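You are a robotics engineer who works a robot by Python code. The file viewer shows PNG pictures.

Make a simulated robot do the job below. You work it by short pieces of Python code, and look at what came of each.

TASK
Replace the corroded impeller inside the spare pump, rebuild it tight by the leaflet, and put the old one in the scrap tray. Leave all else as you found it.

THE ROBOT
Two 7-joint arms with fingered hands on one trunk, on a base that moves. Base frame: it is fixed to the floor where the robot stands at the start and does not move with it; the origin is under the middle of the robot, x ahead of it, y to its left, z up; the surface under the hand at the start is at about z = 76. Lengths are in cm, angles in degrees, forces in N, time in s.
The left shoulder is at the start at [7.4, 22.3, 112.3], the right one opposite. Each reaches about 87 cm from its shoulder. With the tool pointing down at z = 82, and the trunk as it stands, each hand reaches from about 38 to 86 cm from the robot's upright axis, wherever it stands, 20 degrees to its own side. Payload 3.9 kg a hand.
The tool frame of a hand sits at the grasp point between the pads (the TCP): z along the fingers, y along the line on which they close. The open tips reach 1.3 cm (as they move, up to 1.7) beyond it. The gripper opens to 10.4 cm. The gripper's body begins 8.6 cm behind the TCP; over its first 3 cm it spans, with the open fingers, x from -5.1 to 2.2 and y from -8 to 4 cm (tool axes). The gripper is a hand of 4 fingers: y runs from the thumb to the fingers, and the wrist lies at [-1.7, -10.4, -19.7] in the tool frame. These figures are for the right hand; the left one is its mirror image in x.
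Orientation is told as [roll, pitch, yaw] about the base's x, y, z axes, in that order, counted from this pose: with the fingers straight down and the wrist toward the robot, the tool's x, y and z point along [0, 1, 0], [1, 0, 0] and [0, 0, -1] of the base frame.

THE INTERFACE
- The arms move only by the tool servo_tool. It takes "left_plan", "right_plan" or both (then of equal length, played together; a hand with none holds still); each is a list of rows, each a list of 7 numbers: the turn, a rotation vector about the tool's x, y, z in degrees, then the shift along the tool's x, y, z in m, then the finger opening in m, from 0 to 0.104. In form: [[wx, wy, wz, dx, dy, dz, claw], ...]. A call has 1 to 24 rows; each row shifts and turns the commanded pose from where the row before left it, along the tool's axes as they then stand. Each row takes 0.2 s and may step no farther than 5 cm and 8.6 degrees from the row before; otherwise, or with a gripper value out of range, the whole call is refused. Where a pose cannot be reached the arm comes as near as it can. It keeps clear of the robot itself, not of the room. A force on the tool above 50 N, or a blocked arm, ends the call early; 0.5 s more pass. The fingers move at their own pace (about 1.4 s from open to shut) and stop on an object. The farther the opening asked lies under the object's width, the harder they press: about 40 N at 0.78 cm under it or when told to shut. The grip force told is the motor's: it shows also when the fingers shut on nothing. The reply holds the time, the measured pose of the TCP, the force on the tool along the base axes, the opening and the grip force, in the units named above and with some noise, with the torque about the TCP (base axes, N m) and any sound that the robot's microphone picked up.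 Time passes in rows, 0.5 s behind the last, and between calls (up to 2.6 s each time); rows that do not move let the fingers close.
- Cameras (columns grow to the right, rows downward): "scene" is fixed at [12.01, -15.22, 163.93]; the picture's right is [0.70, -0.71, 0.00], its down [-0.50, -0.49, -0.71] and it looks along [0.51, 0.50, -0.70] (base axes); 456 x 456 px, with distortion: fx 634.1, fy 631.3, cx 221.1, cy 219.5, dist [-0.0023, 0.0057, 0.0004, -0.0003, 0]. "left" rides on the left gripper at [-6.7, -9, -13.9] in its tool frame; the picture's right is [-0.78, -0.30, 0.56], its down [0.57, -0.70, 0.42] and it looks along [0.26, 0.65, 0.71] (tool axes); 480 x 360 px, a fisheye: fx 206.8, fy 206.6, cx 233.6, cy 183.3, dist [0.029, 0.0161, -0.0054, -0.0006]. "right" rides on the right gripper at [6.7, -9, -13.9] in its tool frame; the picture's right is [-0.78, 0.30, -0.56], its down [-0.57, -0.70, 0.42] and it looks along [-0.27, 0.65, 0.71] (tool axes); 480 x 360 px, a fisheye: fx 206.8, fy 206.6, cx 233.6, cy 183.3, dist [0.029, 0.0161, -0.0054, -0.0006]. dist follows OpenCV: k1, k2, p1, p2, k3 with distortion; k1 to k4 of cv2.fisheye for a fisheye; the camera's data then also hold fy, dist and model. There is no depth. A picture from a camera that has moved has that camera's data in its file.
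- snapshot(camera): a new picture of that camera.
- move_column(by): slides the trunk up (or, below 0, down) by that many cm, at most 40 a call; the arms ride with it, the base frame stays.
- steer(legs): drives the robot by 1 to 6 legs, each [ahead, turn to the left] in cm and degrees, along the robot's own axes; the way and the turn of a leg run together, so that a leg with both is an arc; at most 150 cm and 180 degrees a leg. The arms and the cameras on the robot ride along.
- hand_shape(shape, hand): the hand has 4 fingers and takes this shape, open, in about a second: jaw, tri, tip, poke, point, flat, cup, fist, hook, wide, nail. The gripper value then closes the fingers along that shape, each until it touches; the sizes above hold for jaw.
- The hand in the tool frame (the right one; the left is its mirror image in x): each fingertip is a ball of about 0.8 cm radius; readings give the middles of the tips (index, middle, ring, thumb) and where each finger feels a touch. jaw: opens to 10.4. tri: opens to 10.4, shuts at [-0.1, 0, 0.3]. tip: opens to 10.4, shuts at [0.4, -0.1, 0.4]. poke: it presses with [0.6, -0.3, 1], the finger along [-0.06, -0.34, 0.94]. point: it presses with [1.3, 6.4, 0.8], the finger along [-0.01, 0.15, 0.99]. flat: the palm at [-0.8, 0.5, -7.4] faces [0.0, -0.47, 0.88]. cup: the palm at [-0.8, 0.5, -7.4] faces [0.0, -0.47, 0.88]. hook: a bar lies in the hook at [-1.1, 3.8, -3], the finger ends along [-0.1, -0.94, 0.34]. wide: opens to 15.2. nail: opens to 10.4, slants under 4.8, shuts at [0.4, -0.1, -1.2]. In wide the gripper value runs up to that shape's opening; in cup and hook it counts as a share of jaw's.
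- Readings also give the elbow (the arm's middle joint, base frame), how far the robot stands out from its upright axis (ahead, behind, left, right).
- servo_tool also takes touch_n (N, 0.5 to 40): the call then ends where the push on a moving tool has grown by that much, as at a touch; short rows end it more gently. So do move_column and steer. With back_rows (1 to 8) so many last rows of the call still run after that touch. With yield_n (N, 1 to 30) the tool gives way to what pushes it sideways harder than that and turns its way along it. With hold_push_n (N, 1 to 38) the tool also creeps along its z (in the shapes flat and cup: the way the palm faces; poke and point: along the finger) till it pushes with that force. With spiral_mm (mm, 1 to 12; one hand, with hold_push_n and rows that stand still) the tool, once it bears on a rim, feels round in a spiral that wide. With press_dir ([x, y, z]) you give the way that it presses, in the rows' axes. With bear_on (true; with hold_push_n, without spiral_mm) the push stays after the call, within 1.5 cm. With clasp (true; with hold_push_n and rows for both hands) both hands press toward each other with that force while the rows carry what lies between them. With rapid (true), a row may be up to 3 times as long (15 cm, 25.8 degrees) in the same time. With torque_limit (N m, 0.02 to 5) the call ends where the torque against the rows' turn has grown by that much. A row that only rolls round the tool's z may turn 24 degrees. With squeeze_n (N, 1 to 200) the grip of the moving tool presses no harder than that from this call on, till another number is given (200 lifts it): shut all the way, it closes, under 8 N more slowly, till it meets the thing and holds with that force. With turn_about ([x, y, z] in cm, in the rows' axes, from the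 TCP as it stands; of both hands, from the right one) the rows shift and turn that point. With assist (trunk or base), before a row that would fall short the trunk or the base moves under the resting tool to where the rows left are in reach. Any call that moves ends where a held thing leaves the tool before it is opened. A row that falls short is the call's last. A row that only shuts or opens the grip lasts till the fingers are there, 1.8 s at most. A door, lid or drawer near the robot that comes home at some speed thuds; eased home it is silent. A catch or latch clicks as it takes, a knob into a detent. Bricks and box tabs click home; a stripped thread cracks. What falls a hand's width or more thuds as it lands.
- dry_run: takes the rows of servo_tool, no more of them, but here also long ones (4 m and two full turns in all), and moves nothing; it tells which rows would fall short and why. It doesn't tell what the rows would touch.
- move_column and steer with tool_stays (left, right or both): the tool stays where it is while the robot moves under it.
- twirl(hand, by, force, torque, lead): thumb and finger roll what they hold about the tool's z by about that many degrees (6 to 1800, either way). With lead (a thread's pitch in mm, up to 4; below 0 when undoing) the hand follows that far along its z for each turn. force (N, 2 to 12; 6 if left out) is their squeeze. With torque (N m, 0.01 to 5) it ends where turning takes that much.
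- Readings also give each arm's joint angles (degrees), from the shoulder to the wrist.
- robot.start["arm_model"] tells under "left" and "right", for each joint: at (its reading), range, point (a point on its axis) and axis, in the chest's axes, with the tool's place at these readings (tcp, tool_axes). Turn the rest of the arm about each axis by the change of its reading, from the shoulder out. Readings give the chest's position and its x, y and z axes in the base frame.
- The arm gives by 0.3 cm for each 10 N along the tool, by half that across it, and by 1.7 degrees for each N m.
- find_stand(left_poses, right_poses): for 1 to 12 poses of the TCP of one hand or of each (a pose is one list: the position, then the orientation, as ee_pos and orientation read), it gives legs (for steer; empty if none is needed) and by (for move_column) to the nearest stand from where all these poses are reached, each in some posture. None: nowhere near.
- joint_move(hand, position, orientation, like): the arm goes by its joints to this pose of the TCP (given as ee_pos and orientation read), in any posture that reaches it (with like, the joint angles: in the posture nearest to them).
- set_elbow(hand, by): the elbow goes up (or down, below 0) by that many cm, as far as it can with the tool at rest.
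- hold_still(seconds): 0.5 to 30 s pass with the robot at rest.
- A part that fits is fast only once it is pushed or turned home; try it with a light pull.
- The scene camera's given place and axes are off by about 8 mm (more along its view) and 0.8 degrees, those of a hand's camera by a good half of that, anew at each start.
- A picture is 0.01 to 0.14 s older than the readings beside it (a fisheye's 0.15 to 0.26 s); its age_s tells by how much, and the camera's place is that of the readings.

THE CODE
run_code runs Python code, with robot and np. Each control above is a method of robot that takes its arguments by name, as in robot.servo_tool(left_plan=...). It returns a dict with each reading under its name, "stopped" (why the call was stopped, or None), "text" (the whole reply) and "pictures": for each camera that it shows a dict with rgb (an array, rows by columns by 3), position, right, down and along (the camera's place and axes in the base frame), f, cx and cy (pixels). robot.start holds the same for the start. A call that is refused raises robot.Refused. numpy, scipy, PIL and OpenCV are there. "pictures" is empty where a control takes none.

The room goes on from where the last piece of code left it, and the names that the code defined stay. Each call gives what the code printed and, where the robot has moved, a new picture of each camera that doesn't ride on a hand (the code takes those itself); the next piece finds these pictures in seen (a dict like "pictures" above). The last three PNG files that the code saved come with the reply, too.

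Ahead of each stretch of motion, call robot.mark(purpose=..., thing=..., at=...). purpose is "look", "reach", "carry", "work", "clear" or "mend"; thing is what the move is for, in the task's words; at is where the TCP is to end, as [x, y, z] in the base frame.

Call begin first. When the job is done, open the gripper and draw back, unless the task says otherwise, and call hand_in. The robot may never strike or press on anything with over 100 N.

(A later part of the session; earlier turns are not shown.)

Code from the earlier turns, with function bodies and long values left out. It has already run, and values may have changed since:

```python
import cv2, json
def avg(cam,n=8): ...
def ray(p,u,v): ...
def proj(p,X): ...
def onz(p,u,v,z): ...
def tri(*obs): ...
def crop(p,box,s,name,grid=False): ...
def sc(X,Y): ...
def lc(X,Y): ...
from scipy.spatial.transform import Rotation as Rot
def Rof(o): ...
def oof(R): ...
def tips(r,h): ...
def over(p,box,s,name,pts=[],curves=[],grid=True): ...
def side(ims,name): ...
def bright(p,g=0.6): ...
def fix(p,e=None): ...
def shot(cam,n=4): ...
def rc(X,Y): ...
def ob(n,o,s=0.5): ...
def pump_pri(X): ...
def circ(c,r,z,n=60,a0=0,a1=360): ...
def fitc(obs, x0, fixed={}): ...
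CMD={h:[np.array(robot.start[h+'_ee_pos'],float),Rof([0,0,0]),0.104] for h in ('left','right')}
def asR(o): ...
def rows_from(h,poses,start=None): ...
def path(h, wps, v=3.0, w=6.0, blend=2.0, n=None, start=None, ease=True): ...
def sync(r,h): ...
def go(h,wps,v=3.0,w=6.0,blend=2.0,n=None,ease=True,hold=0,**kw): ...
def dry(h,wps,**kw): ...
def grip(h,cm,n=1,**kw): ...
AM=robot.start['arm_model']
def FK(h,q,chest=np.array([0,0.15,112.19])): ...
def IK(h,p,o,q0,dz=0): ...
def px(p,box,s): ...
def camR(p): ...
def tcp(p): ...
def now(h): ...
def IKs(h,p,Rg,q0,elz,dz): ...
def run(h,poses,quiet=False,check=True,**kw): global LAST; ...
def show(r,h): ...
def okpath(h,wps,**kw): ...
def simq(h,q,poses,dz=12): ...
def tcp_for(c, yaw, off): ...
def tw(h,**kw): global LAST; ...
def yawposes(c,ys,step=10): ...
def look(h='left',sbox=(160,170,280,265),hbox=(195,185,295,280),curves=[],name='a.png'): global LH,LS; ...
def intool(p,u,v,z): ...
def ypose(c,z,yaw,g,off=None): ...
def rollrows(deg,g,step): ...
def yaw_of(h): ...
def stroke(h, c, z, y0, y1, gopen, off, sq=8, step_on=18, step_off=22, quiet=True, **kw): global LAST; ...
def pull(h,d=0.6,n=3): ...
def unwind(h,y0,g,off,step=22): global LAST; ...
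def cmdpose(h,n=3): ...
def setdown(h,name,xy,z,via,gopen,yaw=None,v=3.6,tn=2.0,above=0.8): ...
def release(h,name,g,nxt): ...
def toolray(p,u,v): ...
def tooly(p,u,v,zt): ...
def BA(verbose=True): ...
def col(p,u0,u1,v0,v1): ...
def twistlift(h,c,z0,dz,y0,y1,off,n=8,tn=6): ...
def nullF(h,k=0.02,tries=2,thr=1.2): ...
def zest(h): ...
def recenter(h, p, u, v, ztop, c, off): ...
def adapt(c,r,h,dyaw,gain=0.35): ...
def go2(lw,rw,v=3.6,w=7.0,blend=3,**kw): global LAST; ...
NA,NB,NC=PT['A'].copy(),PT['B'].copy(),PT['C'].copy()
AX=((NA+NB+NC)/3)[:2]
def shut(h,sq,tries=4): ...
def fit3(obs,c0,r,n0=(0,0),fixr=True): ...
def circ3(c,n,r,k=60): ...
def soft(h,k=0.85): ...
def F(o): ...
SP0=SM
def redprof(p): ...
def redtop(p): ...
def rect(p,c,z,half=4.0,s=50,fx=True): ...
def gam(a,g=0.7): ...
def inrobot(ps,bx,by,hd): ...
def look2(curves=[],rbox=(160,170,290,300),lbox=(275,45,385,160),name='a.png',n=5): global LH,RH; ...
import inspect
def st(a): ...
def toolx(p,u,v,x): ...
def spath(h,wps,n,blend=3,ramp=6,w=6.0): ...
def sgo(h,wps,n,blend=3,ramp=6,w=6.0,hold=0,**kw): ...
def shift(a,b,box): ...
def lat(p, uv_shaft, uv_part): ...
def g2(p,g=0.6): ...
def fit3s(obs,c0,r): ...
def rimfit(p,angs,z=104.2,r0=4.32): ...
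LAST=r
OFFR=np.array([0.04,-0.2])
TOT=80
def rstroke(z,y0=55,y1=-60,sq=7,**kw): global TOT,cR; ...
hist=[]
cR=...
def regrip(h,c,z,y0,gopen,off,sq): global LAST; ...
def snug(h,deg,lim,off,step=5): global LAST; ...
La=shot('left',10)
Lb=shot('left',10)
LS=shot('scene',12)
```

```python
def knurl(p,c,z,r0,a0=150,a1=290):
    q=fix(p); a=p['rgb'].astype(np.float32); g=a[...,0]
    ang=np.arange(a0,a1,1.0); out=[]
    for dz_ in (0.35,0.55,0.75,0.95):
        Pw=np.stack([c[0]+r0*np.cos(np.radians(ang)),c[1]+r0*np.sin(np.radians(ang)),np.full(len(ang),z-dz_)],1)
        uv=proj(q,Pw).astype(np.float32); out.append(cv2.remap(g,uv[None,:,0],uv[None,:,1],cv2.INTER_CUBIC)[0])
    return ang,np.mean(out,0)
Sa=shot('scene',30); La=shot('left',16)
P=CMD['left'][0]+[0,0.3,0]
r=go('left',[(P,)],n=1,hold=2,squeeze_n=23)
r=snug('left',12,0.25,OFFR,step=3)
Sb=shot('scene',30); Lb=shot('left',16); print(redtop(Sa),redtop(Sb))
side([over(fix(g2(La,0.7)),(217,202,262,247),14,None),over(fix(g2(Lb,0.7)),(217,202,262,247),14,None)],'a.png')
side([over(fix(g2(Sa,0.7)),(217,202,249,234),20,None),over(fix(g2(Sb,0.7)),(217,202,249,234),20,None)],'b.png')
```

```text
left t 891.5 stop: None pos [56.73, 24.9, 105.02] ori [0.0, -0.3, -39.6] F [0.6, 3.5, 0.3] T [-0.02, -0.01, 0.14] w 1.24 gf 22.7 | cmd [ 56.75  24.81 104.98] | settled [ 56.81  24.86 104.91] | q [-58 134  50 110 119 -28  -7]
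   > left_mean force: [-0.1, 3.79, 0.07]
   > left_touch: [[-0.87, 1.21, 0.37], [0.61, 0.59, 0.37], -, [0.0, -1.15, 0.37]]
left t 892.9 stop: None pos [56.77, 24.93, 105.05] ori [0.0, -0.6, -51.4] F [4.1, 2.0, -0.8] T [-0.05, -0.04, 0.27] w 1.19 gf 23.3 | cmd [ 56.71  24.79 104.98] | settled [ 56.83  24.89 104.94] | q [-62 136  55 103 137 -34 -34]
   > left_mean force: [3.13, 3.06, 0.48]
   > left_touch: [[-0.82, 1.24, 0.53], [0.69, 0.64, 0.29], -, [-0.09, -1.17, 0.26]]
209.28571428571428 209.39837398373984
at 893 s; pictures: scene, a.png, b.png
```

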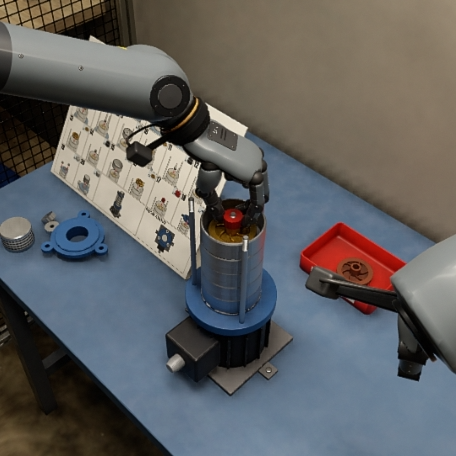

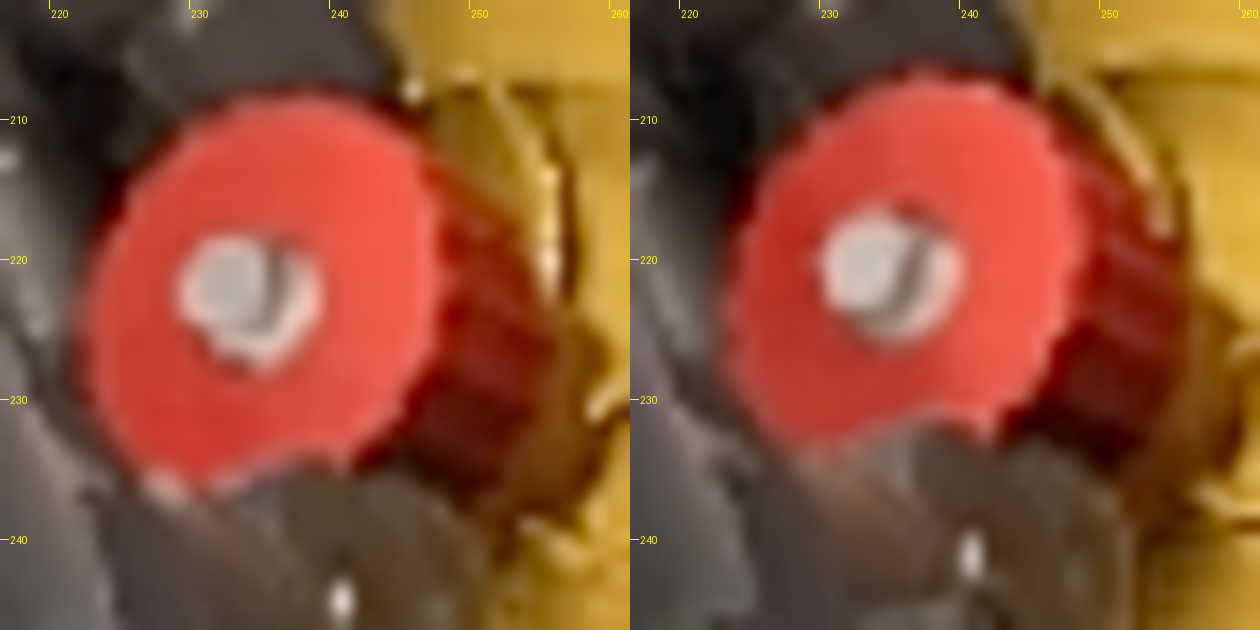

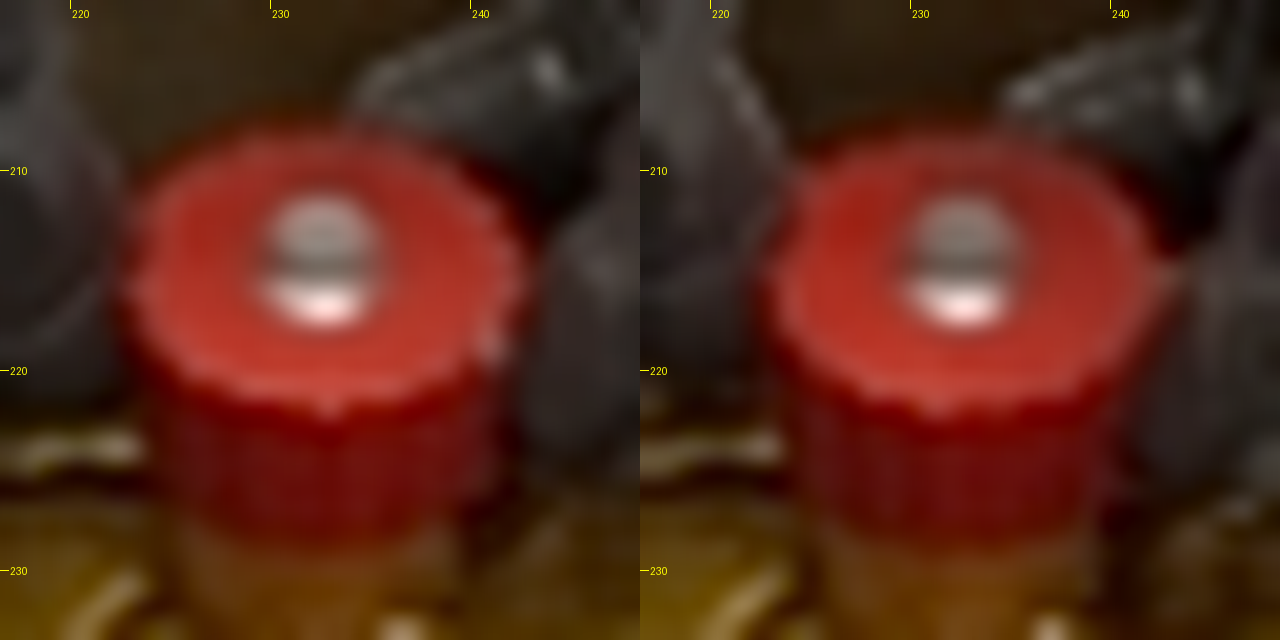

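```python
robot.mark(purpose='clear',thing='red shaft nut',at=[56.7,24.7,111.0])
r=grip('left',3.3,quiet=True,squeeze_n=12)
soft('left')
wps=[([56.7,24.8,110.5],-45,3.3),([52,36,116],-15,3.6),([49.5,42,115],-15,3.8)]
print(okpath('left',wps,v=3.5,blend=2))
robot.mark(purpose='reach',thing='cover',at=[54.9,57.5,78.0])
r=go('left',wps,v=3.5,blend=2); print(r['left_elbow'])
LS=shot('scene',24); SRED=LS; print(redtop(LS))
side([over(fix(g2(SP0,0.8)),(195,192,270,262),9,None),over(fix(g2(LS,0.8)),(195,192,270,262),9,None)],'a.png')
LH=shot('left',10); over(fix(LH),(100,60,400,330),3.5,'b.png')
```

```text
True
left t 897.6 stop: None pos [49.26, 42.19, 115.01] ori [0.0, 0.7, -15.6] F [-0.6, 0.1, 0.2] T [0.0, -0.01, 0.02] w 3.55 gf 0.1 | cmd [ 49.5  42.  115. ] | settled [ 49.52  41.95 115.1 ] | q [-32  94  44 118  97 -63   8]
[5.27, 50.98, 128.27]
209.08
at 898 s; pictures: scene, a.png, b.png
```

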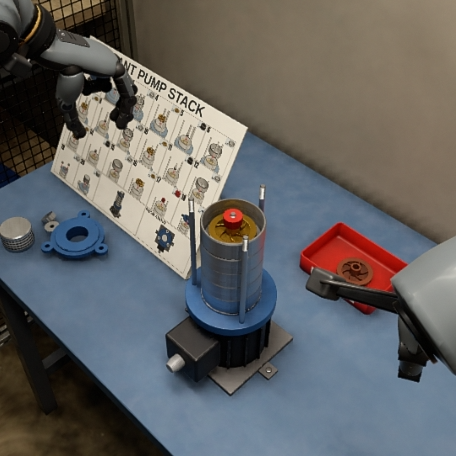

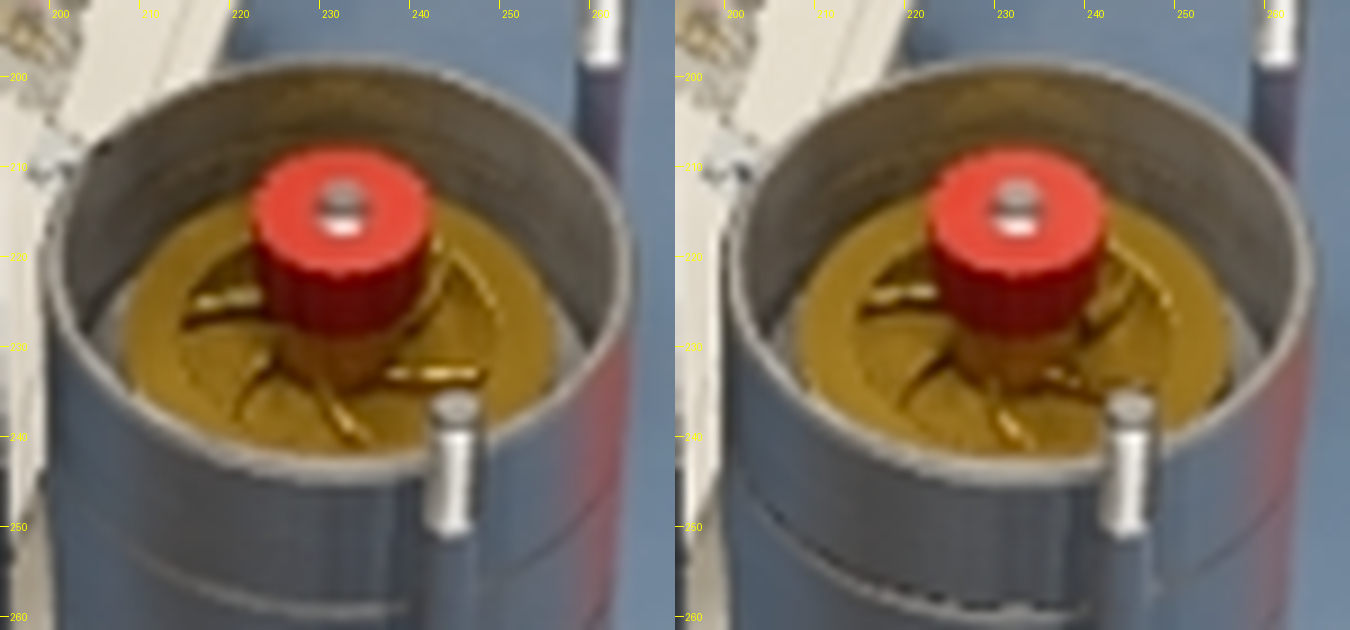

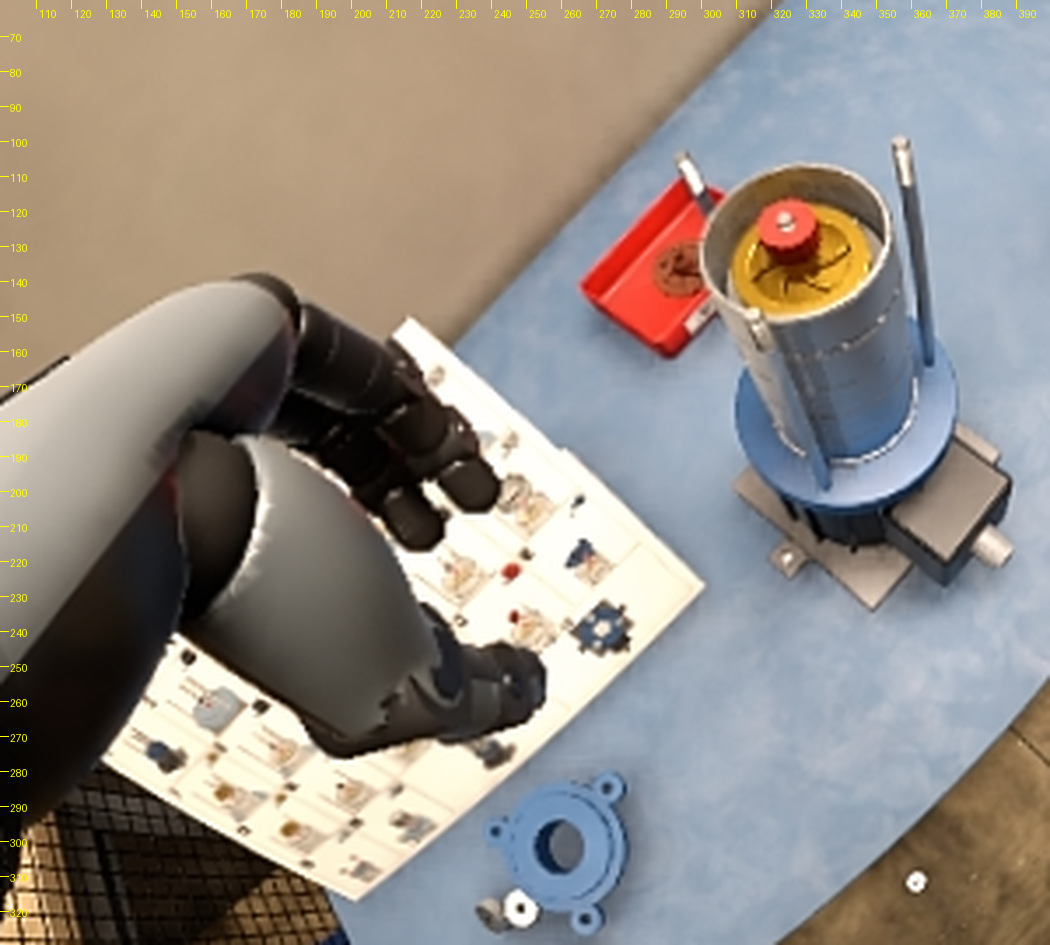

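```python
LCV=shot('left',30); SCV=shot('scene',30)
bl=(228,272,288,332); bs=(30,200,120,270)
over(fix(g2(LCV,1.0)),bl,16,'a.png'); over(fix(g2(SCV,0.75)),bs,14,'b.png')
```

```text
at 898 s; pictures: a.png, b.png
```

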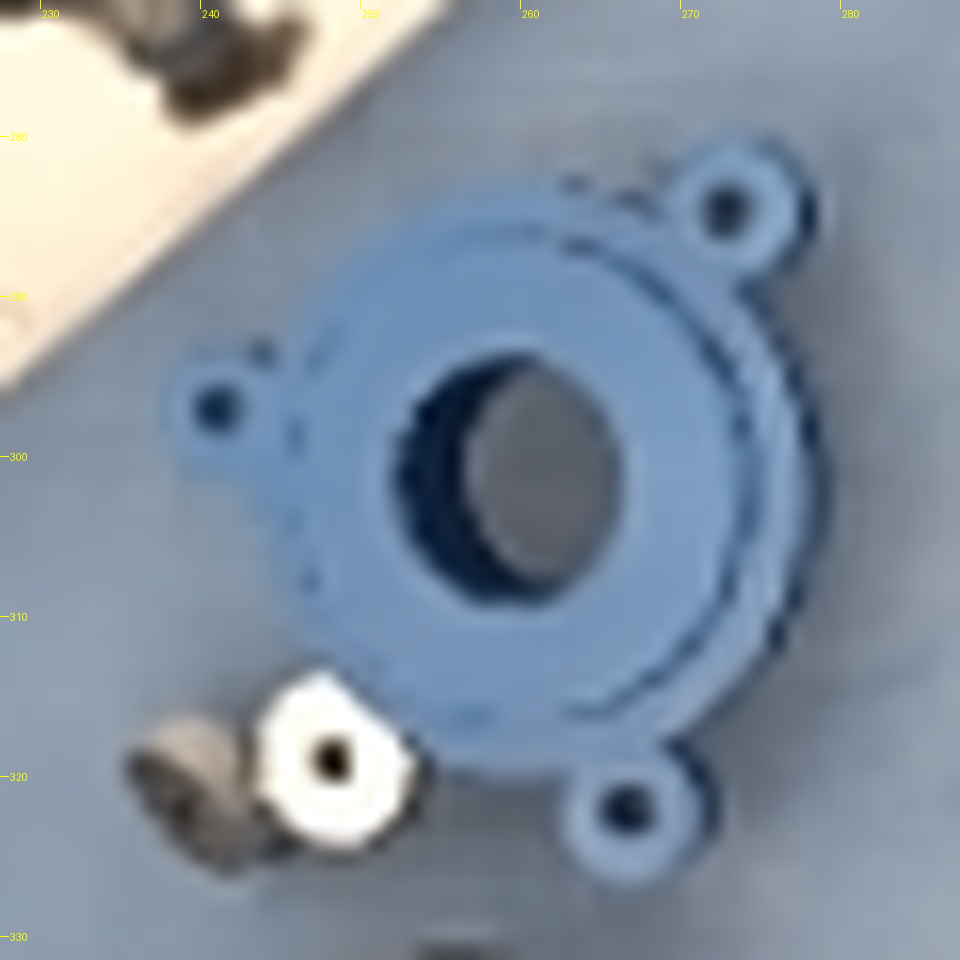

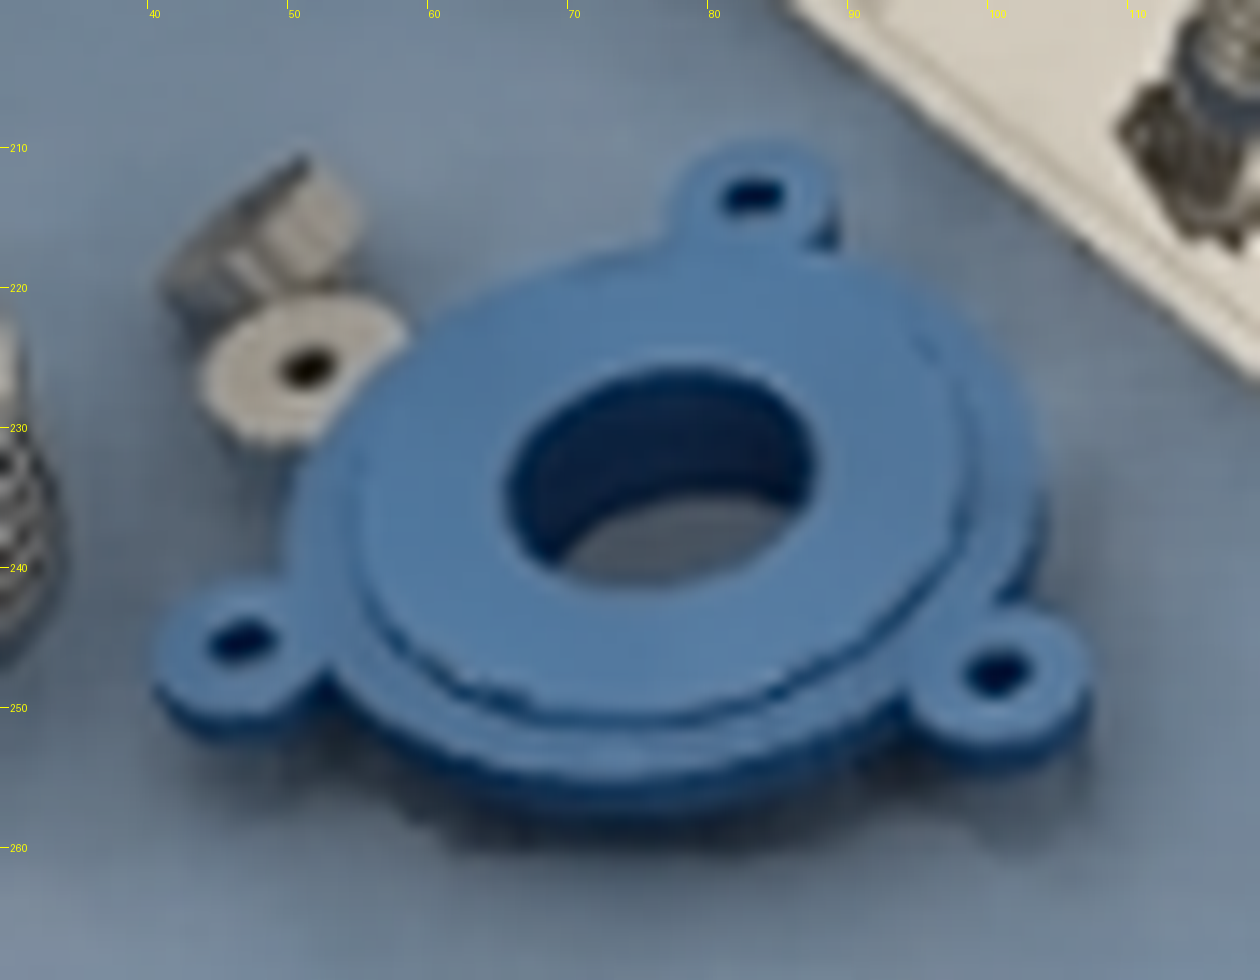

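```python
fl=px(LCV,bl,16); fs=px(SCV,bs,14)
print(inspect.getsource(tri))
E={}
for nm,a,b in [('ear far',(217,408),(752,195)),('ear right',(728,211),(997,672)),('ear near',(629,810),(242,641)),('bore',(508,479),(661,477)),('nut flat',(332,762),(309,369))]:
    E[nm]=tri(F([fl(*a),fs(*b)])); print(nm,E[nm])
# single-view circle fits: height from known spacing of the ears
for cam,f,pts in (('left',fl,[(217,408),(728,211),(629,810)]),('scene',fs,[(752,195),(997,672),(242,641)])):
    for z in (77.8,78.2,78.6):
        Pq=np.array([onz(fix(f(*q)[0]),*f(*q)[1:],z) for q in pts]); print(cam,z,np.round(Pq.mean(0),2),np.round([np.linalg.norm(Pq[i]-Pq[i-1]) for i in range(3)],2))
top=[fs(*q) for q in [(503,495),(540,420),(610,378),(690,364),(770,385),(815,445),(808,510),(745,567),(640,590),(560,570)]]
bot=[fs(*q) for q in [(560,562),(600,525),(660,500),(720,494),(785,508)]]
for z in (78.1,78.3,78.5,78.7):
    x,_=fitc(top,[52,60,2,z],{3:z}); y,res=fitc(bot,[x[0],x[1],x[2],76],{0:x[0],1:x[1],2:x[2]}); print('bore top',x,'bottom z',round(y[3],2))
```

```text
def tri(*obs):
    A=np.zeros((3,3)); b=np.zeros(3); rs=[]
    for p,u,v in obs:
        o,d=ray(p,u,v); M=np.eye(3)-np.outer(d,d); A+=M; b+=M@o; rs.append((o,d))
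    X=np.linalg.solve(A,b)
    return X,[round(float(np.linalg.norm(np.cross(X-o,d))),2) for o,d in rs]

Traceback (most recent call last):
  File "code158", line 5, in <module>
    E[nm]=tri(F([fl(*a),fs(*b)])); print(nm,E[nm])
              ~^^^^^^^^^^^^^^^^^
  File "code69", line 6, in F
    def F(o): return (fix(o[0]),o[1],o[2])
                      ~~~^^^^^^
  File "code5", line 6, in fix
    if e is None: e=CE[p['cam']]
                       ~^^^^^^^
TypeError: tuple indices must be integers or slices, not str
at 898 s; pictures: none, as the robot has not moved
```

```python
E={}
for nm,a,b in [('ear far',(217,408),(752,195)),('ear right',(728,211),(997,672)),('ear near',(629,810),(242,641)),('bore',(508,479),(661,477)),('nut flat',(332,762),(309,369))]:
    E[nm]=tri(F(fl(*a)),F(fs(*b))); print(nm,E[nm])
for cam,f,pts in (('left',fl,[(217,408),(728,211),(629,810)]),('scene',fs,[(752,195),(997,672),(242,641)])):
    for z in (77.8,78.2,78.6):
        Pq=np.array([onz(fix(f(*q)[0]),*f(*q)[1:],z) for q in pts]); print(cam,z,np.round(Pq.mean(0),2),np.round([np.linalg.norm(Pq[i]-Pq[i-1]) for i in range(3)],2))
print('rod spacing',[round(float(np.linalg.norm(np.array(a[:2])-np.array(b[:2]))),2) for a,b in ((NA,NB),(NB,NC),(NC,NA))])
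top=[fs(*q) for q in [(503,495),(540,420),(610,378),(690,364),(770,385),(815,445),(808,510),(745,567),(640,590),(560,570)]]
bot=[fs(*q) for q in [(560,562),(600,525),(660,500),(720,494),(785,508)]]
for z in (78.1,78.3,78.5,78.7):
    x,_=fitc(top,[52,60,2,z],{3:z}); y,res=fitc(bot,[x[0],x[1],x[2],76],{0:x[0],1:x[1],2:x[2]}); print('bore top',x,'bottom z',round(y[3],2))
x,_=fitc(top,[52,60,2,78.4],{3:78.4})
reg=[fs(*q) for q in [(352,510),(375,605),(450,672),(560,708),(680,708),(790,680),(890,615),(950,530),(965,450)]]
print('register',fitc(reg,[x[0],x[1],4.1,78.4],{0:x[0],1:x[1]}))
rim=[fs(*q) for q in [(345,668),(420,735),(520,775),(630,785),(750,765),(860,715),(1035,490),(1020,390),(285,545),(330,430),(450,310),(560,262)]]
print('rim top',fitc(rim,[x[0],x[1],5,78.1],{0:x[0],1:x[1]}))
rimb=[fs(*q) for q in [(345,705),(420,772),(520,812),(630,824),(750,805),(860,757)]]
y=fitc(rim,[x[0],x[1],5,78.1],{0:x[0],1:x[1]})[0]
print('rim bottom',fitc(rimb,[x[0],x[1],y[2],77.4],{0:x[0],1:x[1],2:y[2]}))
```

```text
ear far (array([56.85, 64.07, 78.01]), [0.07, 0.07])
ear right (array([53.5 , 54.42, 78.18]), [0.03, 0.03])
ear near (array([46.9 , 61.99, 78.14]), [0.03, 0.03])
bore (array([52.41, 60.12, 78.55]), [0.04, 0.04])
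nut flat (array([50.87, 66.46, 77.17]), [0.0, 0.0])
left 77.8 [52.53 60.28 77.8 ] [10.22 10.19 10.1 ]
left 78.2 [52.43 60.1  78.2 ] [10.15 10.11 10.02]
left 78.6 [52.33 59.93 78.6 ] [10.07 10.03  9.95]
scene 77.8 [52.52 60.45 77.8 ] [10.07 10.08 10.07]
scene 78.2 [52.34 60.1  78.2 ] [10.03 10.03 10.02]
scene 78.6 [52.15 59.75 78.6 ] [9.98 9.99 9.98]
rod spacing [9.98, 9.99, 9.98]
bore top [52.6  60.52  2.1  78.1 ] bottom z 75.54
bore top [52.51 60.34  2.09 78.3 ] bottom z 75.75
bore top [52.42 60.17  2.09 78.5 ] bottom z 75.95
bore top [52.32 59.99  2.08 78.7 ] bottom z 76.16
register (array([52.46, 60.26,  4.07, 78.19]), array([ 0.07,  0.04,  0.01, -0.  ,  0.01,  0.05, -0.01, -0.08, -0.09]))
rim top (array([52.46, 60.26,  5.  , 77.91]), array([-0.14, -0.04,  0.07,  0.11,  0.08, -0.04, -0.11, -0.08,  0.06,
       -0.04,  0.07,  0.06]))
rim bottom (array([52.46, 60.26,  5.  , 77.1 ]), array([-0.06, -0.02,  0.03,  0.07,  0.02, -0.09]))
at 898 s; pictures: none, as the robot has not moved
```

```python
CC=np.array([52.43,60.15]); PSI=-25
def frame(z,y):
    z=np.array(z,float); z/=np.linalg.norm(z); y=np.array(y,float); y-=z*(y@z); y/=np.linalg.norm(y); return np.stack([np.cross(y,z),y,z],1)
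print(np.round(frame([0,0,-1],[1,0,0]),2),np.round(asR(0),2))
dz=LAST['chest position'][2]-112.19
pick=np.array([*(CC+3.8*np.array([np.cos(np.radians(PSI)),np.sin(np.radians(PSI))])),78.15]); print(pick)
qL=np.array(LAST['left_joint angles']); qR=np.array(LAST['right_joint angles'])
ps=path('left',[([pick[0],pick[1],92],PSI),(pick,PSI)],n=16)
qs=simq('left',qL,ps,dz); print(np.round(qs[[5,10,15]]).astype(int))
rngL=np.array(AM['left']['range'])
def margin(q): return np.minimum(q-rngL[:,0],rngL[:,1]-q).min()
for Hc in [(46,0,108),(46,-4,100),(44,4,112),(48,-6,96)]:
  for el in (0,20):
    for az in (-90,-70):
        u=np.array([np.cos(np.radians(az))*np.cos(np.radians(el)),np.sin(np.radians(az))*np.cos(np.radians(el)),np.sin(np.radians(el))])
        RLh=frame(u,[0,0,1]); pL=np.array(Hc)+3.8*RLh[:,1]-0.38*u
        pp=path('left',[(pick+[0,0,8],None),([46,42,108],frame(u,[0,0,1])),(pL,RLh)],n=30,start=[pick,asR(PSI),0])
        q1=simq('left',qs[-1],pp,dz)
        phi=np.radians(120); side_=np.cross(RLh[:,1],u); side_*=np.sign(side_[0])
        yr=np.cos(phi)*RLh[:,1]+np.sin(phi)*side_; RRh=frame(-u,yr); pR=np.array(Hc)+3.8*yr+0.6*u
        pr=path('right',[(pR+8*u,RRh),(pR,RRh)],n=30)
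        q2=simq('right',qR,pr,dz)
        print(Hc,el,az,'L',np.round(q1[-1]).astype(int),int(min(margin(q) for q in q1)),'R',np.round(q2[-1]).astype(int),int(min(margin(q) for q in q2)))
```

```text
[[-0.  1.  0.]
 [ 1.  0.  0.]
 [ 0.  0. -1.]] [[ 0.  1.  0.]
 [ 1.  0.  0.]
 [ 0.  0. -1.]]
[55.87 58.54 78.15]
[[ -46  121   24   90  143  -33  -38]
 [-108  148   62   33  178  -50  -78]
 [-135  169  177   11   78  -59  -80]]
(46, 0, 108) 0 -90 L [  36  -31  231 -447  -91 -113 -430] -448 R [  30   70  -59  118  -45    2 -139] 23
(46, 0, 108) 0 -70 L [ -81  185  206  -75  113 -109 -155] -77 R [  32   60  -52  103  -42   32 -149] 16
(46, 0, 108) 20 -90 L [-298  325  641 -436  -98 -131  -73] -500 R [  55   78  -65  121 -104   23  -69] 22
(46, 0, 108) 20 -70 L [ -92  195  204  -63  129 -129 -150] -78 R [  48   69  -60  107  -64   32 -127] 26
(46, -4, 100) 0 -90 L [   22  -345  -579   299  -197  -641 -1025] -852 R [  11   60  -47  109  -37   12 -163] 3
(46, -4, 100) 0 -70 L [ -99  192  216  -60  105 -104 -160] -69 R [  24   57  -52   95  -36   37 -166] 2
(46, -4, 100) 20 -90 L [  966  -514  1291 -1106  -602  -125   950] -1224 R [ 69  80 -98 114 -84   0 -94] 23
(46, -4, 100) 20 -70 L [-109  205  206  -43  127 -126 -152] -78 R [  37   68  -60  102  -55   30 -147] 17
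(44, 4, 112) 0 -90 L [-264  -24  673  268 -862 -508  -79] -698 R [  58   75  -83  125  -51  -10 -120] 19
(44, 4, 112) 0 -70 L [ -71  230  151  -96  195 -137 -106] -98 R [  38   61  -55  109  -49   26 -136] 26
(44, 4, 112) 20 -90 L [ 619  175  236 1020   87 -118 -495] -939 R [  59   74  -59  126 -112   33  -55] 16
(44, 4, 112) 20 -70 L [ -88  183  209  -73  116 -128 -153] -77 R [  55   68  -60  112  -73   33 -111] 26
(48, -6, 96) 0 -90 L [  43   35  294 -293 -158  -77 -134] -342 R [   9   55  -45  100  -35   18 -170] -1
(48, -6, 96) 0 -70 L [-143  260  253   87   72 -115 -101] -120 R [  24   52  -52   84  -34   42 -172] -3
(48, -6, 96) 20 -90 L [  50  -20  269 -396 -110 -127 -104] -424 R [  40   74  -73  107  -62    6 -130] 24
(48, -6, 96) 20 -70 L [-169  221  184   60  142  -95 -120] -111 R [  34   63  -59   93  -52   33 -156] 10
at 898 s; pictures: none, as the robot has not moved
```

```python
def track(h,q,poses,bx=0,cz=124,k=0.15):
    rng=np.array(AM[h]['range']); mid=rng.mean(1); half=(rng[:,1]-rng[:,0])/2
    ch=np.array([bx+0.2,0,cz]); q=np.array(q,float); out=[]; err=0
    for p,R,g in poses:
        for it in range(5):
            a,Ra,pts=FK(h,q,ch); J=np.zeros((6,7))
            # geometric jacobian
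            Rr=np.eye(3)
            for i in range(7):
                ax=np.array(AM[h]['axis'][i]); ax=ax/np.linalg.norm(ax); w=Rr@ax
                J[:,i]=np.concatenate([np.cross(w,a-pts[i]),w*30])*np.pi/180
                Rr=Rr@Rot.from_rotvec(ax*np.radians(q[i]-AM[h]['at'][i])).as_matrix()
            e=np.concatenate([p-a,Rot.from_matrix(R@Ra.T).as_rotvec()*30])
            Jp=J.T@np.linalg.inv(J@J.T+1e-4*np.eye(6))
            nul=(np.eye(7)-Jp@J)@(-((q-mid)/half)**3*20*k) if it<3 else 0
            q=q+np.clip(Jp@e,-12,12)+nul
        a,Ra,pts=FK(h,q,ch); err=max(err,np.linalg.norm(p-a)); out.append(q.copy())
    return np.array(out),err,pts
def handover(Hc,az,el,phi,rollL=0,tilt=5):
    u=np.array([np.cos(np.radians(az))*np.cos(np.radians(el)),np.sin(np.radians(az))*np.cos(np.radians(el)),np.sin(np.radians(el))])
    up_=frame(u,[0,0,1])[:,1]; sd=np.cross(up_,u); sd*=np.sign(sd[0])
    dirv=lambda a:np.cos(np.radians(a))*up_+np.sin(np.radians(a))*sd
    RLh=frame(u,dirv(rollL)); pL=np.array(Hc)+3.8*RLh[:,1]-0.38*u
    yr=dirv(rollL+phi); RRh=frame(-u,yr); pR=np.array(Hc)+3.8*yr+0.6*u
    return u,pL,RLh,pR,RRh
for bx,cz in [(9,118)]:
    q0,e0,_=track('left',qL,path('left',[([pick[0],pick[1],92],PSI),(pick,PSI)],n=16,start=[CMD['left'][0]+[bx,0,cz-124],CMD['left'][1],0]),bx,cz); print('pick',np.round(q0[-1]).astype(int),round(e0,2))
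    for Hc in [(50,-6,100),(50,-6,110),(47,-2,115)]:
      for el in (0,25):
        for az in (-90,-70):
            u,pL,RLh,pR,RRh=handover(Hc,az,el,120)
            pp=path('left',[(pick+[0,0,8],None),([47,42,104],frame([0.3,-0.8,-0.5],[0.3,-0.4,0.8])),([44,20,112],RLh),(pL,RLh)],n=30,start=[pick,asR(PSI),0])
            q1,e1,p1=track('left',q0[-1],pp,bx,cz)
            pr=path('right',[(pR+8*u,RRh),(pR,RRh)],n=20,start=[CMD['right'][0]+[bx,0,cz-124],CMD['right'][1],0])
            q2,e2,p2=track('right',qR,pr,bx,cz)
            out=[]
            for yaw in (45,-45):
                pf=np.array([*(np.array(AX[:2])+3.8*np.array([np.cos(np.radians(yaw)),np.sin(np.radians(yaw))])),106])
                q3,e3,_=track('right',q2[-1],path('right',[([55,5,115],10),(pf+[0,0,6],yaw),(pf,yaw)],n=24,start=[pR,RRh,0]),bx,cz)
                out.append((yaw,np.round(q3[-1]).astype(int).tolist(),int(min(margin(q) for q in q3)),round(float(e3),1)))
            print(Hc,el,az,'L',np.round(q1[-1]).astype(int),int(min(margin(q) for q in q1)),round(e1,1),'elbow',np.round(p1[3]),'R',np.round(q2[-1]).astype(int),int(min(margin(q) for q in q2)),round(e2,1)); print('       ',out)
```

```text
pick [ -7  64   6  79  92 -57 -48] 0.0
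(50, -6, 100) 0 -90 L [ -3   0  -8 113 123 -72 -77] 14 0.0 elbow [18. 22. 89.] R [   0   72  -36  125  -43   11 -152] -1 0.0
        [(45, [106, 14, -79, 65, -94, 57, -147], 15, 0.0), (-45, [121, -6, -92, 40, -88, 100, -70], 11, 0.0)]
(50, -6, 100) 0 -70 L [-17  -2 -14 125 117 -58 -88] 6 0.0 elbow [10. 20. 90.] R [  12   66  -38  111  -43   37 -154] 7 0.0
        [(45, [104, 13, -76, 65, -96, 59, -147], 21, 0.0), (-45, [120, -6, -89, 40, -91, 101, -70], 10, 0.0)]
(50, -6, 100) 25 -90 L [ -4 -13  -3  96 139 -88 -89] 8 0.0 elbow [17. 16. 90.] R [ 53  95 -70 131 -98  17 -79] 9 0.0
        [(45, [105, 14, -78, 65, -94, 58, -147], 12, 0.0), (-45, [121, -6, -91, 40, -89, 101, -70], 10, 0.0)]
(50, -6, 100) 25 -70 L [ -16  -15   -7  105  137  -80 -106] 7 0.0 elbow [12. 14. 90.] R [  37   84  -55  119  -61   30 -134] 22 0.0
        [(45, [105, 14, -78, 65, -95, 58, -147], 22, 0.0), (-45, [121, -6, -91, 40, -89, 101, -70], 10, 0.0)]
(50, -6, 110) 0 -90 L [  3   3  -9 125 120 -60 -63] 14 0.0 elbow [21. 23. 89.] R [  96  104 -106  149  139    5 -294] -121 0.0
        [(45, [138, 10, -125, 71, -30, 29, -165], -123, 0.0), (-45, [150, -17, -147, 47, -18, 79, -83], -123, 0.0)]
(50, -6, 110) 0 -70 L [-10   3 -17 138 107 -43 -70] 1 0.0 elbow [14. 23. 89.] R [  20   78  -35  119  -36   35 -145] 14 0.0
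        [(45, [105, 13, -77, 65, -95, 58, -147], 23, 0.0), (-45, [120, -6, -90, 40, -90, 101, -70], 10, 0.0)]
(50, -6, 110) 25 -90 L [ -3 -13  -6 112 137 -73 -81] 8 0.0 elbow [18. 15. 90.] R [ 53 104 -55 134 -75  26 -89] 8 0.0
        [(45, [105, 14, -77, 65, -95, 58, -147], 10, 0.0), (-45, [120, -6, -90, 40, -90, 101, -70], 10, 0.0)]
(50, -6, 110) 25 -70 L [-15 -15 -12 121 133 -65 -97] 7 0.0 elbow [12. 14. 90.] R [  46   91  -50  122  -54   38 -127] 21 0.0
        [(45, [105, 14, -78, 65, -94, 58, -147], 22, 0.0), (-45, [121, -6, -91, 40, -89, 101, -70], 10, 0.0)]
(47, -2, 115) 0 -90 L [  2   7  -4 136 121 -57 -53] 7 0.0 elbow [20. 25. 89.] R [ 181  127 -206  152   27  -12 -204] -58 0.1
        [(45, [260, 214, -234, 76, 48, -77, -322], -151, 0.0), (-45, [273, 236, -229, 43, 29, -117, -251], -112, 0.0)]
(47, -2, 115) 0 -70 L [-11   9 -11 150 105 -40 -57] -6 0.0 elbow [13. 26. 89.] R [  28   82  -38  128  -38   28 -133] 16 0.0
        [(45, [105, 14, -78, 65, -94, 58, -147], 16, 0.0), (-45, [121, -6, -91, 40, -89, 101, -70], 11, 0.0)]
(47, -2, 115) 25 -90 L [ -8 -11  -5 126 137 -67 -72] 8 0.0 elbow [16. 17. 89.] R [ 61 100 -47 138 -80  36 -71] 4 0.0
        [(45, [105, 14, -78, 65, -95, 58, -147], 6, 0.0), (-45, [121, -6, -90, 40, -90, 101, -70], 6, 0.0)]
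(47, -2, 115) 25 -70 L [-20 -12 -11 135 133 -60 -89] 8 0.0 elbow [10. 16. 90.] R [  57   91  -49  127  -59   40 -110] 16 0.0
        [(45, [106, 14, -78, 65, -94, 57, -147], 17, 0.0), (-45, [121, -6, -91, 40, -88, 100, -70], 11, 0.0)]
at 898 s; pictures: none, as the robot has not moved
```

```python
import itertools,time
t0=time.time()
def segd(a,b,c,d,n=7):
    A=a+np.linspace(0,1,n)[:,None]*(b-a); B=c+np.linspace(0,1,n)[:,None]*(d-c); return np.linalg.norm(A[:,None]-B[None],axis=2).min()
pa,pb=np.array([56.5,24.7,76]),np.array([56.5,24.7,103])
def short(h,q,p0,R0,p1,R1,bx,cz,n=7):
    rv=Rot.from_matrix(R1@R0.T).as_rotvec()
    ps=[(p0+(p1-p0)*s,Rot.from_rotvec(rv*s).as_matrix()@R0,0) for s in np.linspace(0,1,n+1)[1:]]+[(p1,R1,0)]*2
    return track(h,q,ps,bx,cz)
rng_=np.random.default_rng(1); res=[]
bx,cz=9,118
qLs=np.array([11.4,81.1,41.7,118.6,88.5,-107.9,26.0]); pLs,RLs,_=FK('left',qLs,np.array([bx+.2,0,cz])); pRs,RRs,_=FK('right',qR,np.array([bx+.2,0,cz]))
while time.time()-t0<40:
    Hc=np.array([rng_.uniform(48,68),rng_.uniform(-14,4),rng_.uniform(92,112)]); az=rng_.uniform(-105,-50); el=rng_.uniform(-25,25); rl=rng_.uniform(10,70); phi=rng_.uniform(95,130)
    u,pL,RLh,pR,RRh=handover(Hc,az,el,phi,rl)
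    q1,e1,p1=short('left',qLs,pLs,RLs,pL,RLh,bx,cz); q2,e2,p2=short('right',qR,pRs,RRs,pR,RRh,bx,cz)
    if max(e1,e2)>1.5: continue
    wl=p1[5]; cl=min(segd(p1[3],wl,pa,pb),segd(wl,pL,pa,pb))-6.3-5.5
    sc=min(margin(q1[-1]),margin(q2[-1]),abs(q2[-1][5]),abs(q1[-1][5]),4*cl,3*(p1[3][1]-24)+max(0,p1[3][0]-bx-15)*2,4*(min(wl[2],p2[5][2])-83))
    res.append((round(float(sc),1),np.round(Hc).tolist(),round(az),round(el),round(rl),round(phi),np.round(q1[-1]).astype(int).tolist(),np.round(p1[3]).tolist(),np.round(q2[-1]).astype(int).tolist(),np.round(p2[3]).tolist(),round(float(cl),1)))
res.sort(key=lambda x:-x[0]); print(len(res))
for x in res[:14]: print(x)
```

```text
405
(22.4, [57.0, -12.0, 105.0], -71, -23, 58, 123, [20, 24, -49, 122, -17, -35, 97], [29.0, 31.0, 93.0], [40, 68, -61, 86, -23, 79, -109], [32.0, -46.0, 111.0], 7.5)
(20.0, [56.0, -1.0, 103.0], -51, 18, 19, 99, [5, 36, -51, 119, 45, 54, -1], [21.0, 37.0, 94.0], [47, 55, -53, 90, -54, 55, -150], [37.0, -42.0, 109.0], 5.0)
(19.0, [59.0, -5.0, 105.0], -57, -18, 64, 102, [7, 21, -42, 125, -33, -37, 107], [22.0, 31.0, 91.0], [50, 52, -61, 73, -33, 81, -117], [38.0, -40.0, 108.0], 8.4)
(18.6, [56.0, -12.0, 109.0], -79, -21, 39, 97, [23, 26, -43, 125, 11, -21, 62], [30.0, 32.0, 94.0], [14, 71, -34, 107, -20, 44, -144], [23.0, -49.0, 108.0], 4.6)
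(17.9, [56.0, -10.0, 98.0], -80, 15, 49, 96, [22, 31, -62, 105, 57, 44, 35], [29.0, 34.0, 95.0], [39, 82, -59, 106, -54, 40, -115], [28.0, -49.0, 116.0], 4.8)
(17.8, [56.0, -5.0, 100.0], -60, 16, 19, 117, [16, 37, -59, 111, 48, 57, 3], [26.0, 37.0, 95.0], [46, 66, -57, 95, -55, 53, -132], [34.0, -45.0, 112.0], 4.5)
(16.7, [56.0, -7.0, 109.0], -66, 21, 12, 100, [22, 36, -56, 118, 48, 52, 2], [29.0, 36.0, 96.0], [41, 76, -45, 106, -48, 44, -147], [30.0, -48.0, 115.0], 4.2)
(16.6, [57.0, -10.0, 102.0], -60, 19, 15, 104, [14, 22, -56, 103, 35, 54, 5], [25.0, 30.0, 92.0], [39, 71, -50, 95, -47, 52, -155], [31.0, -47.0, 112.0], 8.0)
(16.1, [63.0, -10.0, 109.0], -66, -19, 41, 97, [21, 19, -39, 117, -7, -21, 74], [29.0, 29.0, 93.0], [38, 58, -47, 81, -27, 64, -136], [33.0, -44.0, 107.0], 4.0)
(15.9, [50.0, -10.0, 98.0], -88, -9, 45, 129, [21, 46, -58, 127, 76, 16, 10], [28.0, 40.0, 98.0], [20, 84, -57, 115, -29, 42, -114], [23.0, -50.0, 114.0], 4.8)
(15.6, [63.0, -12.0, 108.0], -59, -16, 48, 102, [19, 13, -42, 112, -35, -26, 99], [28.0, 26.0, 92.0], [48, 57, -55, 70, -29, 80, -131], [37.0, -42.0, 109.0], 7.6)
(15.6, [62.0, -10.0, 105.0], -60, 22, 20, 124, [18, 15, -49, 96, 34, 51, 14], [28.0, 27.0, 92.0], [58, 67, -59, 82, -55, 67, -128], [36.0, -44.0, 116.0], 6.1)
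(15.5, [51.0, -3.0, 92.0], -59, -4, 23, 128, [2, 43, -57, 122, 52, 39, -6], [19.0, 40.0, 95.0], [34, 56, -61, 89, -46, 57, -134], [32.0, -43.0, 105.0], 8.3)
(14.9, [55.0, -1.0, 102.0], -51, 5, 34, 96, [-16, 17, -38, 129, 30, 21, 12], [10.0, 29.0, 90.0], [43, 55, -54, 90, -48, 58, -142], [36.0, -42.0, 108.0], 7.7)
at 898 s; pictures: none, as the robot has not moved
```

```python
robot.mark(purpose='reach',thing='cover',at=[55.9,58.5,78.15])
r=robot.steer(legs=[[9,0]]); LAST=r; print(r['stopped'],r['robot x, y, heading'])
r=robot.move_column(by=118.0-r['chest position'][2]); LAST=r; print(r['chest position'],r['left_ee_pos'],r['right_ee_pos'],r['left_elbow'])
sync(r,'left'); sync(r,'right'); soft('left'); soft('right')
wps=[([55.5,53,100],PSI,3.9),([pick[0],pick[1],90],PSI,3.9),([pick[0],pick[1],82.5],PSI,3.9)]
r=go('left',wps,v=3.4,blend=3); print(r['left_elbow'])
LH=shot('left',20); LS=shot('scene',12)
over(fix(LH),(170,170,320,340),6,'a.png',pts=tips(LAST,'left'),curves=[circ(CC,2.09,78.45),circ(CC,5,78.1,120)])
```

```text
None [9.51, -0.4, 0.0]
[9.26, -0.05, 117.97] [58.44, 42.45, 108.75] [57.91, -5.85, 108.4] [13.94, 50.91, 121.61]
left t 903.2 stop: None pos [55.84, 58.23, 82.51] ori [-0.1, 0.1, -25.0] F [-0.3, 0.2, -0.3] T [0.0, 0.0, 0.0] w 3.76 gf 0.0 | cmd [55.87 58.54 82.5 ] | settled [55.8  58.47 82.42] | q [-11  76   3  85 103 -52 -45]
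[15.69, 50.29, 110.91]
at 903 s; pictures: scene, a.png
```

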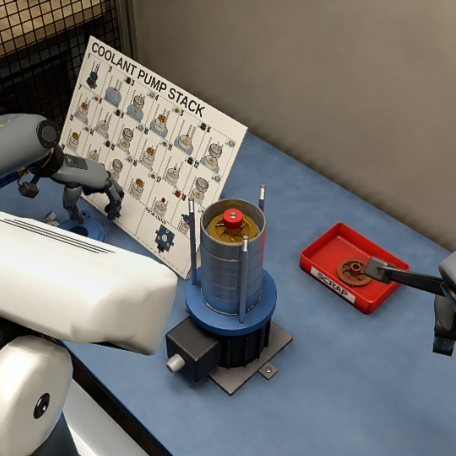

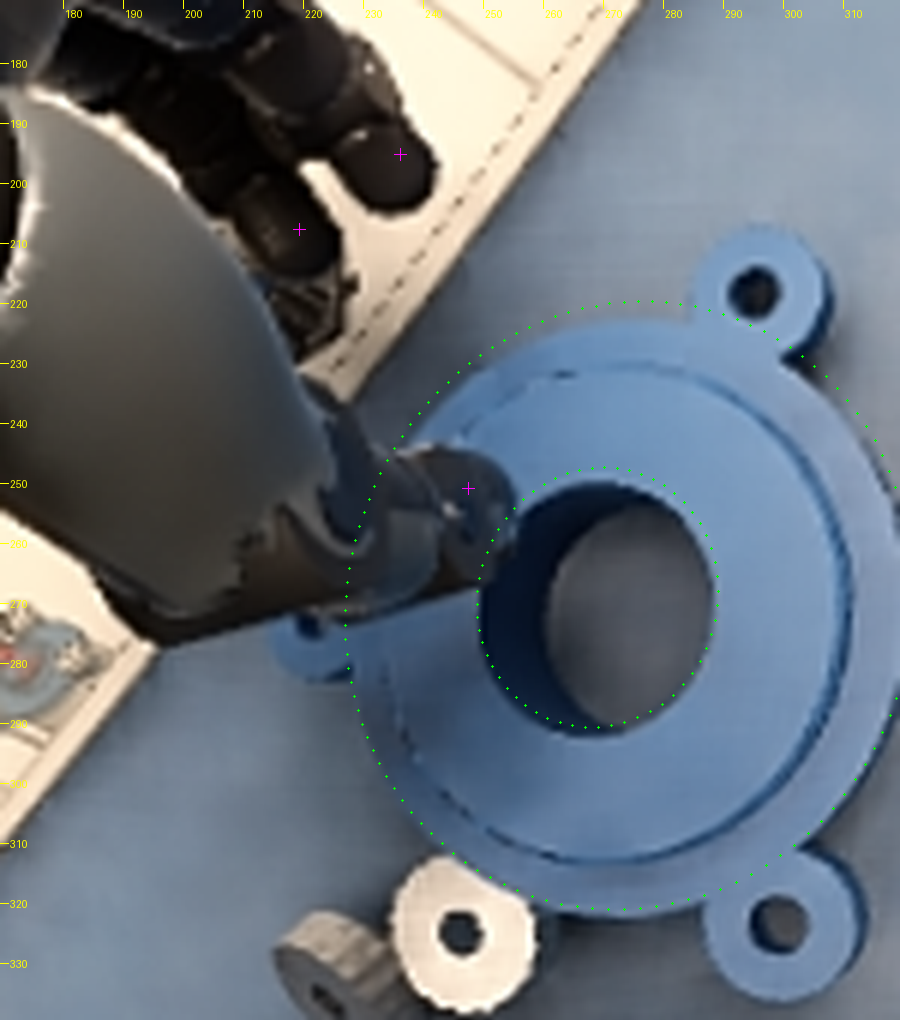

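```python
bx,cz=9.2,118
def slerp(R0,R1,s): return Rot.from_rotvec(s*Rot.from_matrix(R1@R0.T).as_rotvec()).as_matrix()@R0
def leftway(H):
    u,pL,RLh,pR,RRh=handover(*H); R0=asR(PSI)
    return [(pick+[0,0,7],R0),([51,47,100],slerp(R0,RLh,0.35)),([49,30,119],slerp(R0,RLh,0.7)),([53,8,115],slerp(R0,RLh,0.95)),(pL,RLh)]
qL=np.array(LAST['left_joint angles']); qR=np.array(LAST['right_joint angles'])
for H in [((57,-10,105),-68,-25,122,55),((56,-8,106),-65,-32,122,55),((56,-8,104),-70,-35,122,40),((55,-8,104),-75,-40,122,30)]:
    u,pL,RLh,pR,RRh=handover(*H)
    pp=path('left',leftway(H),n=24)
    d=robot.dry_run(left_plan=rows_from('left',pp)); print(H,'\n  L',d['text'].split('\n')[0][:250])
    q1,e1,p1=track('left',qL,pp,bx,cz); print('   ',np.round(q1[[5,10,15,19,23]]).astype(int).tolist(),np.round(p1[3]))
    yaw=45; pf=np.array([*(np.array(AX[:2])+3.8*np.array([np.cos(np.radians(yaw)),np.sin(np.radians(yaw))])),106])
    pr=path('right',[(pR+9*u,RRh),(pR,RRh),(pR+2*u,RRh),([60,5,115],10),(pf+[0,0,6],yaw),(pf,yaw)],n=24,blend=0.5)
    d=robot.dry_run(right_plan=rows_from('right',pr)); print('  R',d['text'].split('\n')[0][:250])
    q2,e2,p2=track('right',qR,path('right',[(pR+9*u,RRh),(pR,RRh)],n=12),bx,cz); print('   ',np.round(q2[-1]).astype(int),np.round(p2[3]),np.round(p2[5]))
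```

```text
((57, -10, 105), -68, -25, 122, 55) 
  L left hand would fall short: row 14, 15, 16, 17, 18, 19, 20, 21, 22, 23 (row 14: joint 1, 4 at its end (1 is at the shoulder); short by 1.1 cm and 1.0 degrees; another posture of the arm reaches the last pose; with assist the robot looks for a place f
    [[-37, 66, 46, 113, 114, -64, -23], [-30, 57, 60, 136, 116, -63, 11], [-29, 65, 33, 158, 72, -29, 56], [6, 41, -30, 147, 6, -40, 81], [13, 20, -44, 126, -12, -37, 81]] [25. 30. 91.]
  R every row is in reach
    [  41   65  -61   87  -24   77 -112] [ 33. -45. 110.] [ 63. -30. 102.]
((56, -8, 106), -65, -32, 122, 55) 
  L left hand would fall short: row 14, 15, 16, 17, 18, 19, 20, 21, 22, 23, 24 (row 14: joint 1, 4 at its end (1 is at the shoulder); short by 1.8 cm and 1.0 degrees; another posture of the arm reaches the last pose; with assist the robot looks for a pla
    [[-38, 66, 46, 115, 111, -62, -22], [-32, 58, 60, 137, 112, -64, 12], [-29, 67, 40, 158, 75, -38, 56], [13, 60, -31, 152, 6, -45, 97], [25, 35, -50, 133, -12, -49, 97]] [31. 36. 97.]
  R every row is in reach
    [  39   60  -60   87  -21   78 -112] [ 33. -44. 108.] [ 63. -28. 101.]
((56, -8, 104), -70, -35, 122, 40) 
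  L left hand would fall short: row 16, 17, 18, 19, 20, 21, 22, 23 (row 16: joint 1, 4 at its end (1 is at the shoulder); short by 4.1 cm and 2.0 degrees; another posture of the arm reaches the last pose; with assist the robot looks for a place from whic
    [[-36, 67, 45, 113, 113, -65, -29], [-28, 60, 59, 133, 118, -68, -1], [-23, 67, 38, 153, 95, -37, 28], [10, 56, -25, 149, 24, -34, 65], [19, 32, -44, 131, 4, -36, 65]] [28. 35. 95.]
  R every row is in reach
    [  28   58  -53   92  -20   65 -126] [ 30. -45. 104.] [ 59. -28.  97.]
((55, -8, 104), -75, -40, 122, 30) 
  L left hand would fall short: row 23, 24 (row 23: joint 1, 2 at its end (1 is at the shoulder); short by 2.0 cm and 0.0 degrees; another posture of the arm reaches the last pose; with assist the robot looks for a place from which the rows are in reach)
    [[-34, 68, 44, 112, 115, -68, -33], [-24, 63, 57, 129, 123, -72, -10], [-15, 68, 37, 147, 110, -44, 9], [17, 67, -24, 147, 46, -25, 48], [25, 38, -44, 133, 23, -33, 48]] [31. 38. 98.]
  R every row is in reach
    [  17   56  -46   98  -17   55 -138] [ 26. -44. 102.] [ 55. -27.  95.]
at 903 s; pictures: scene
```

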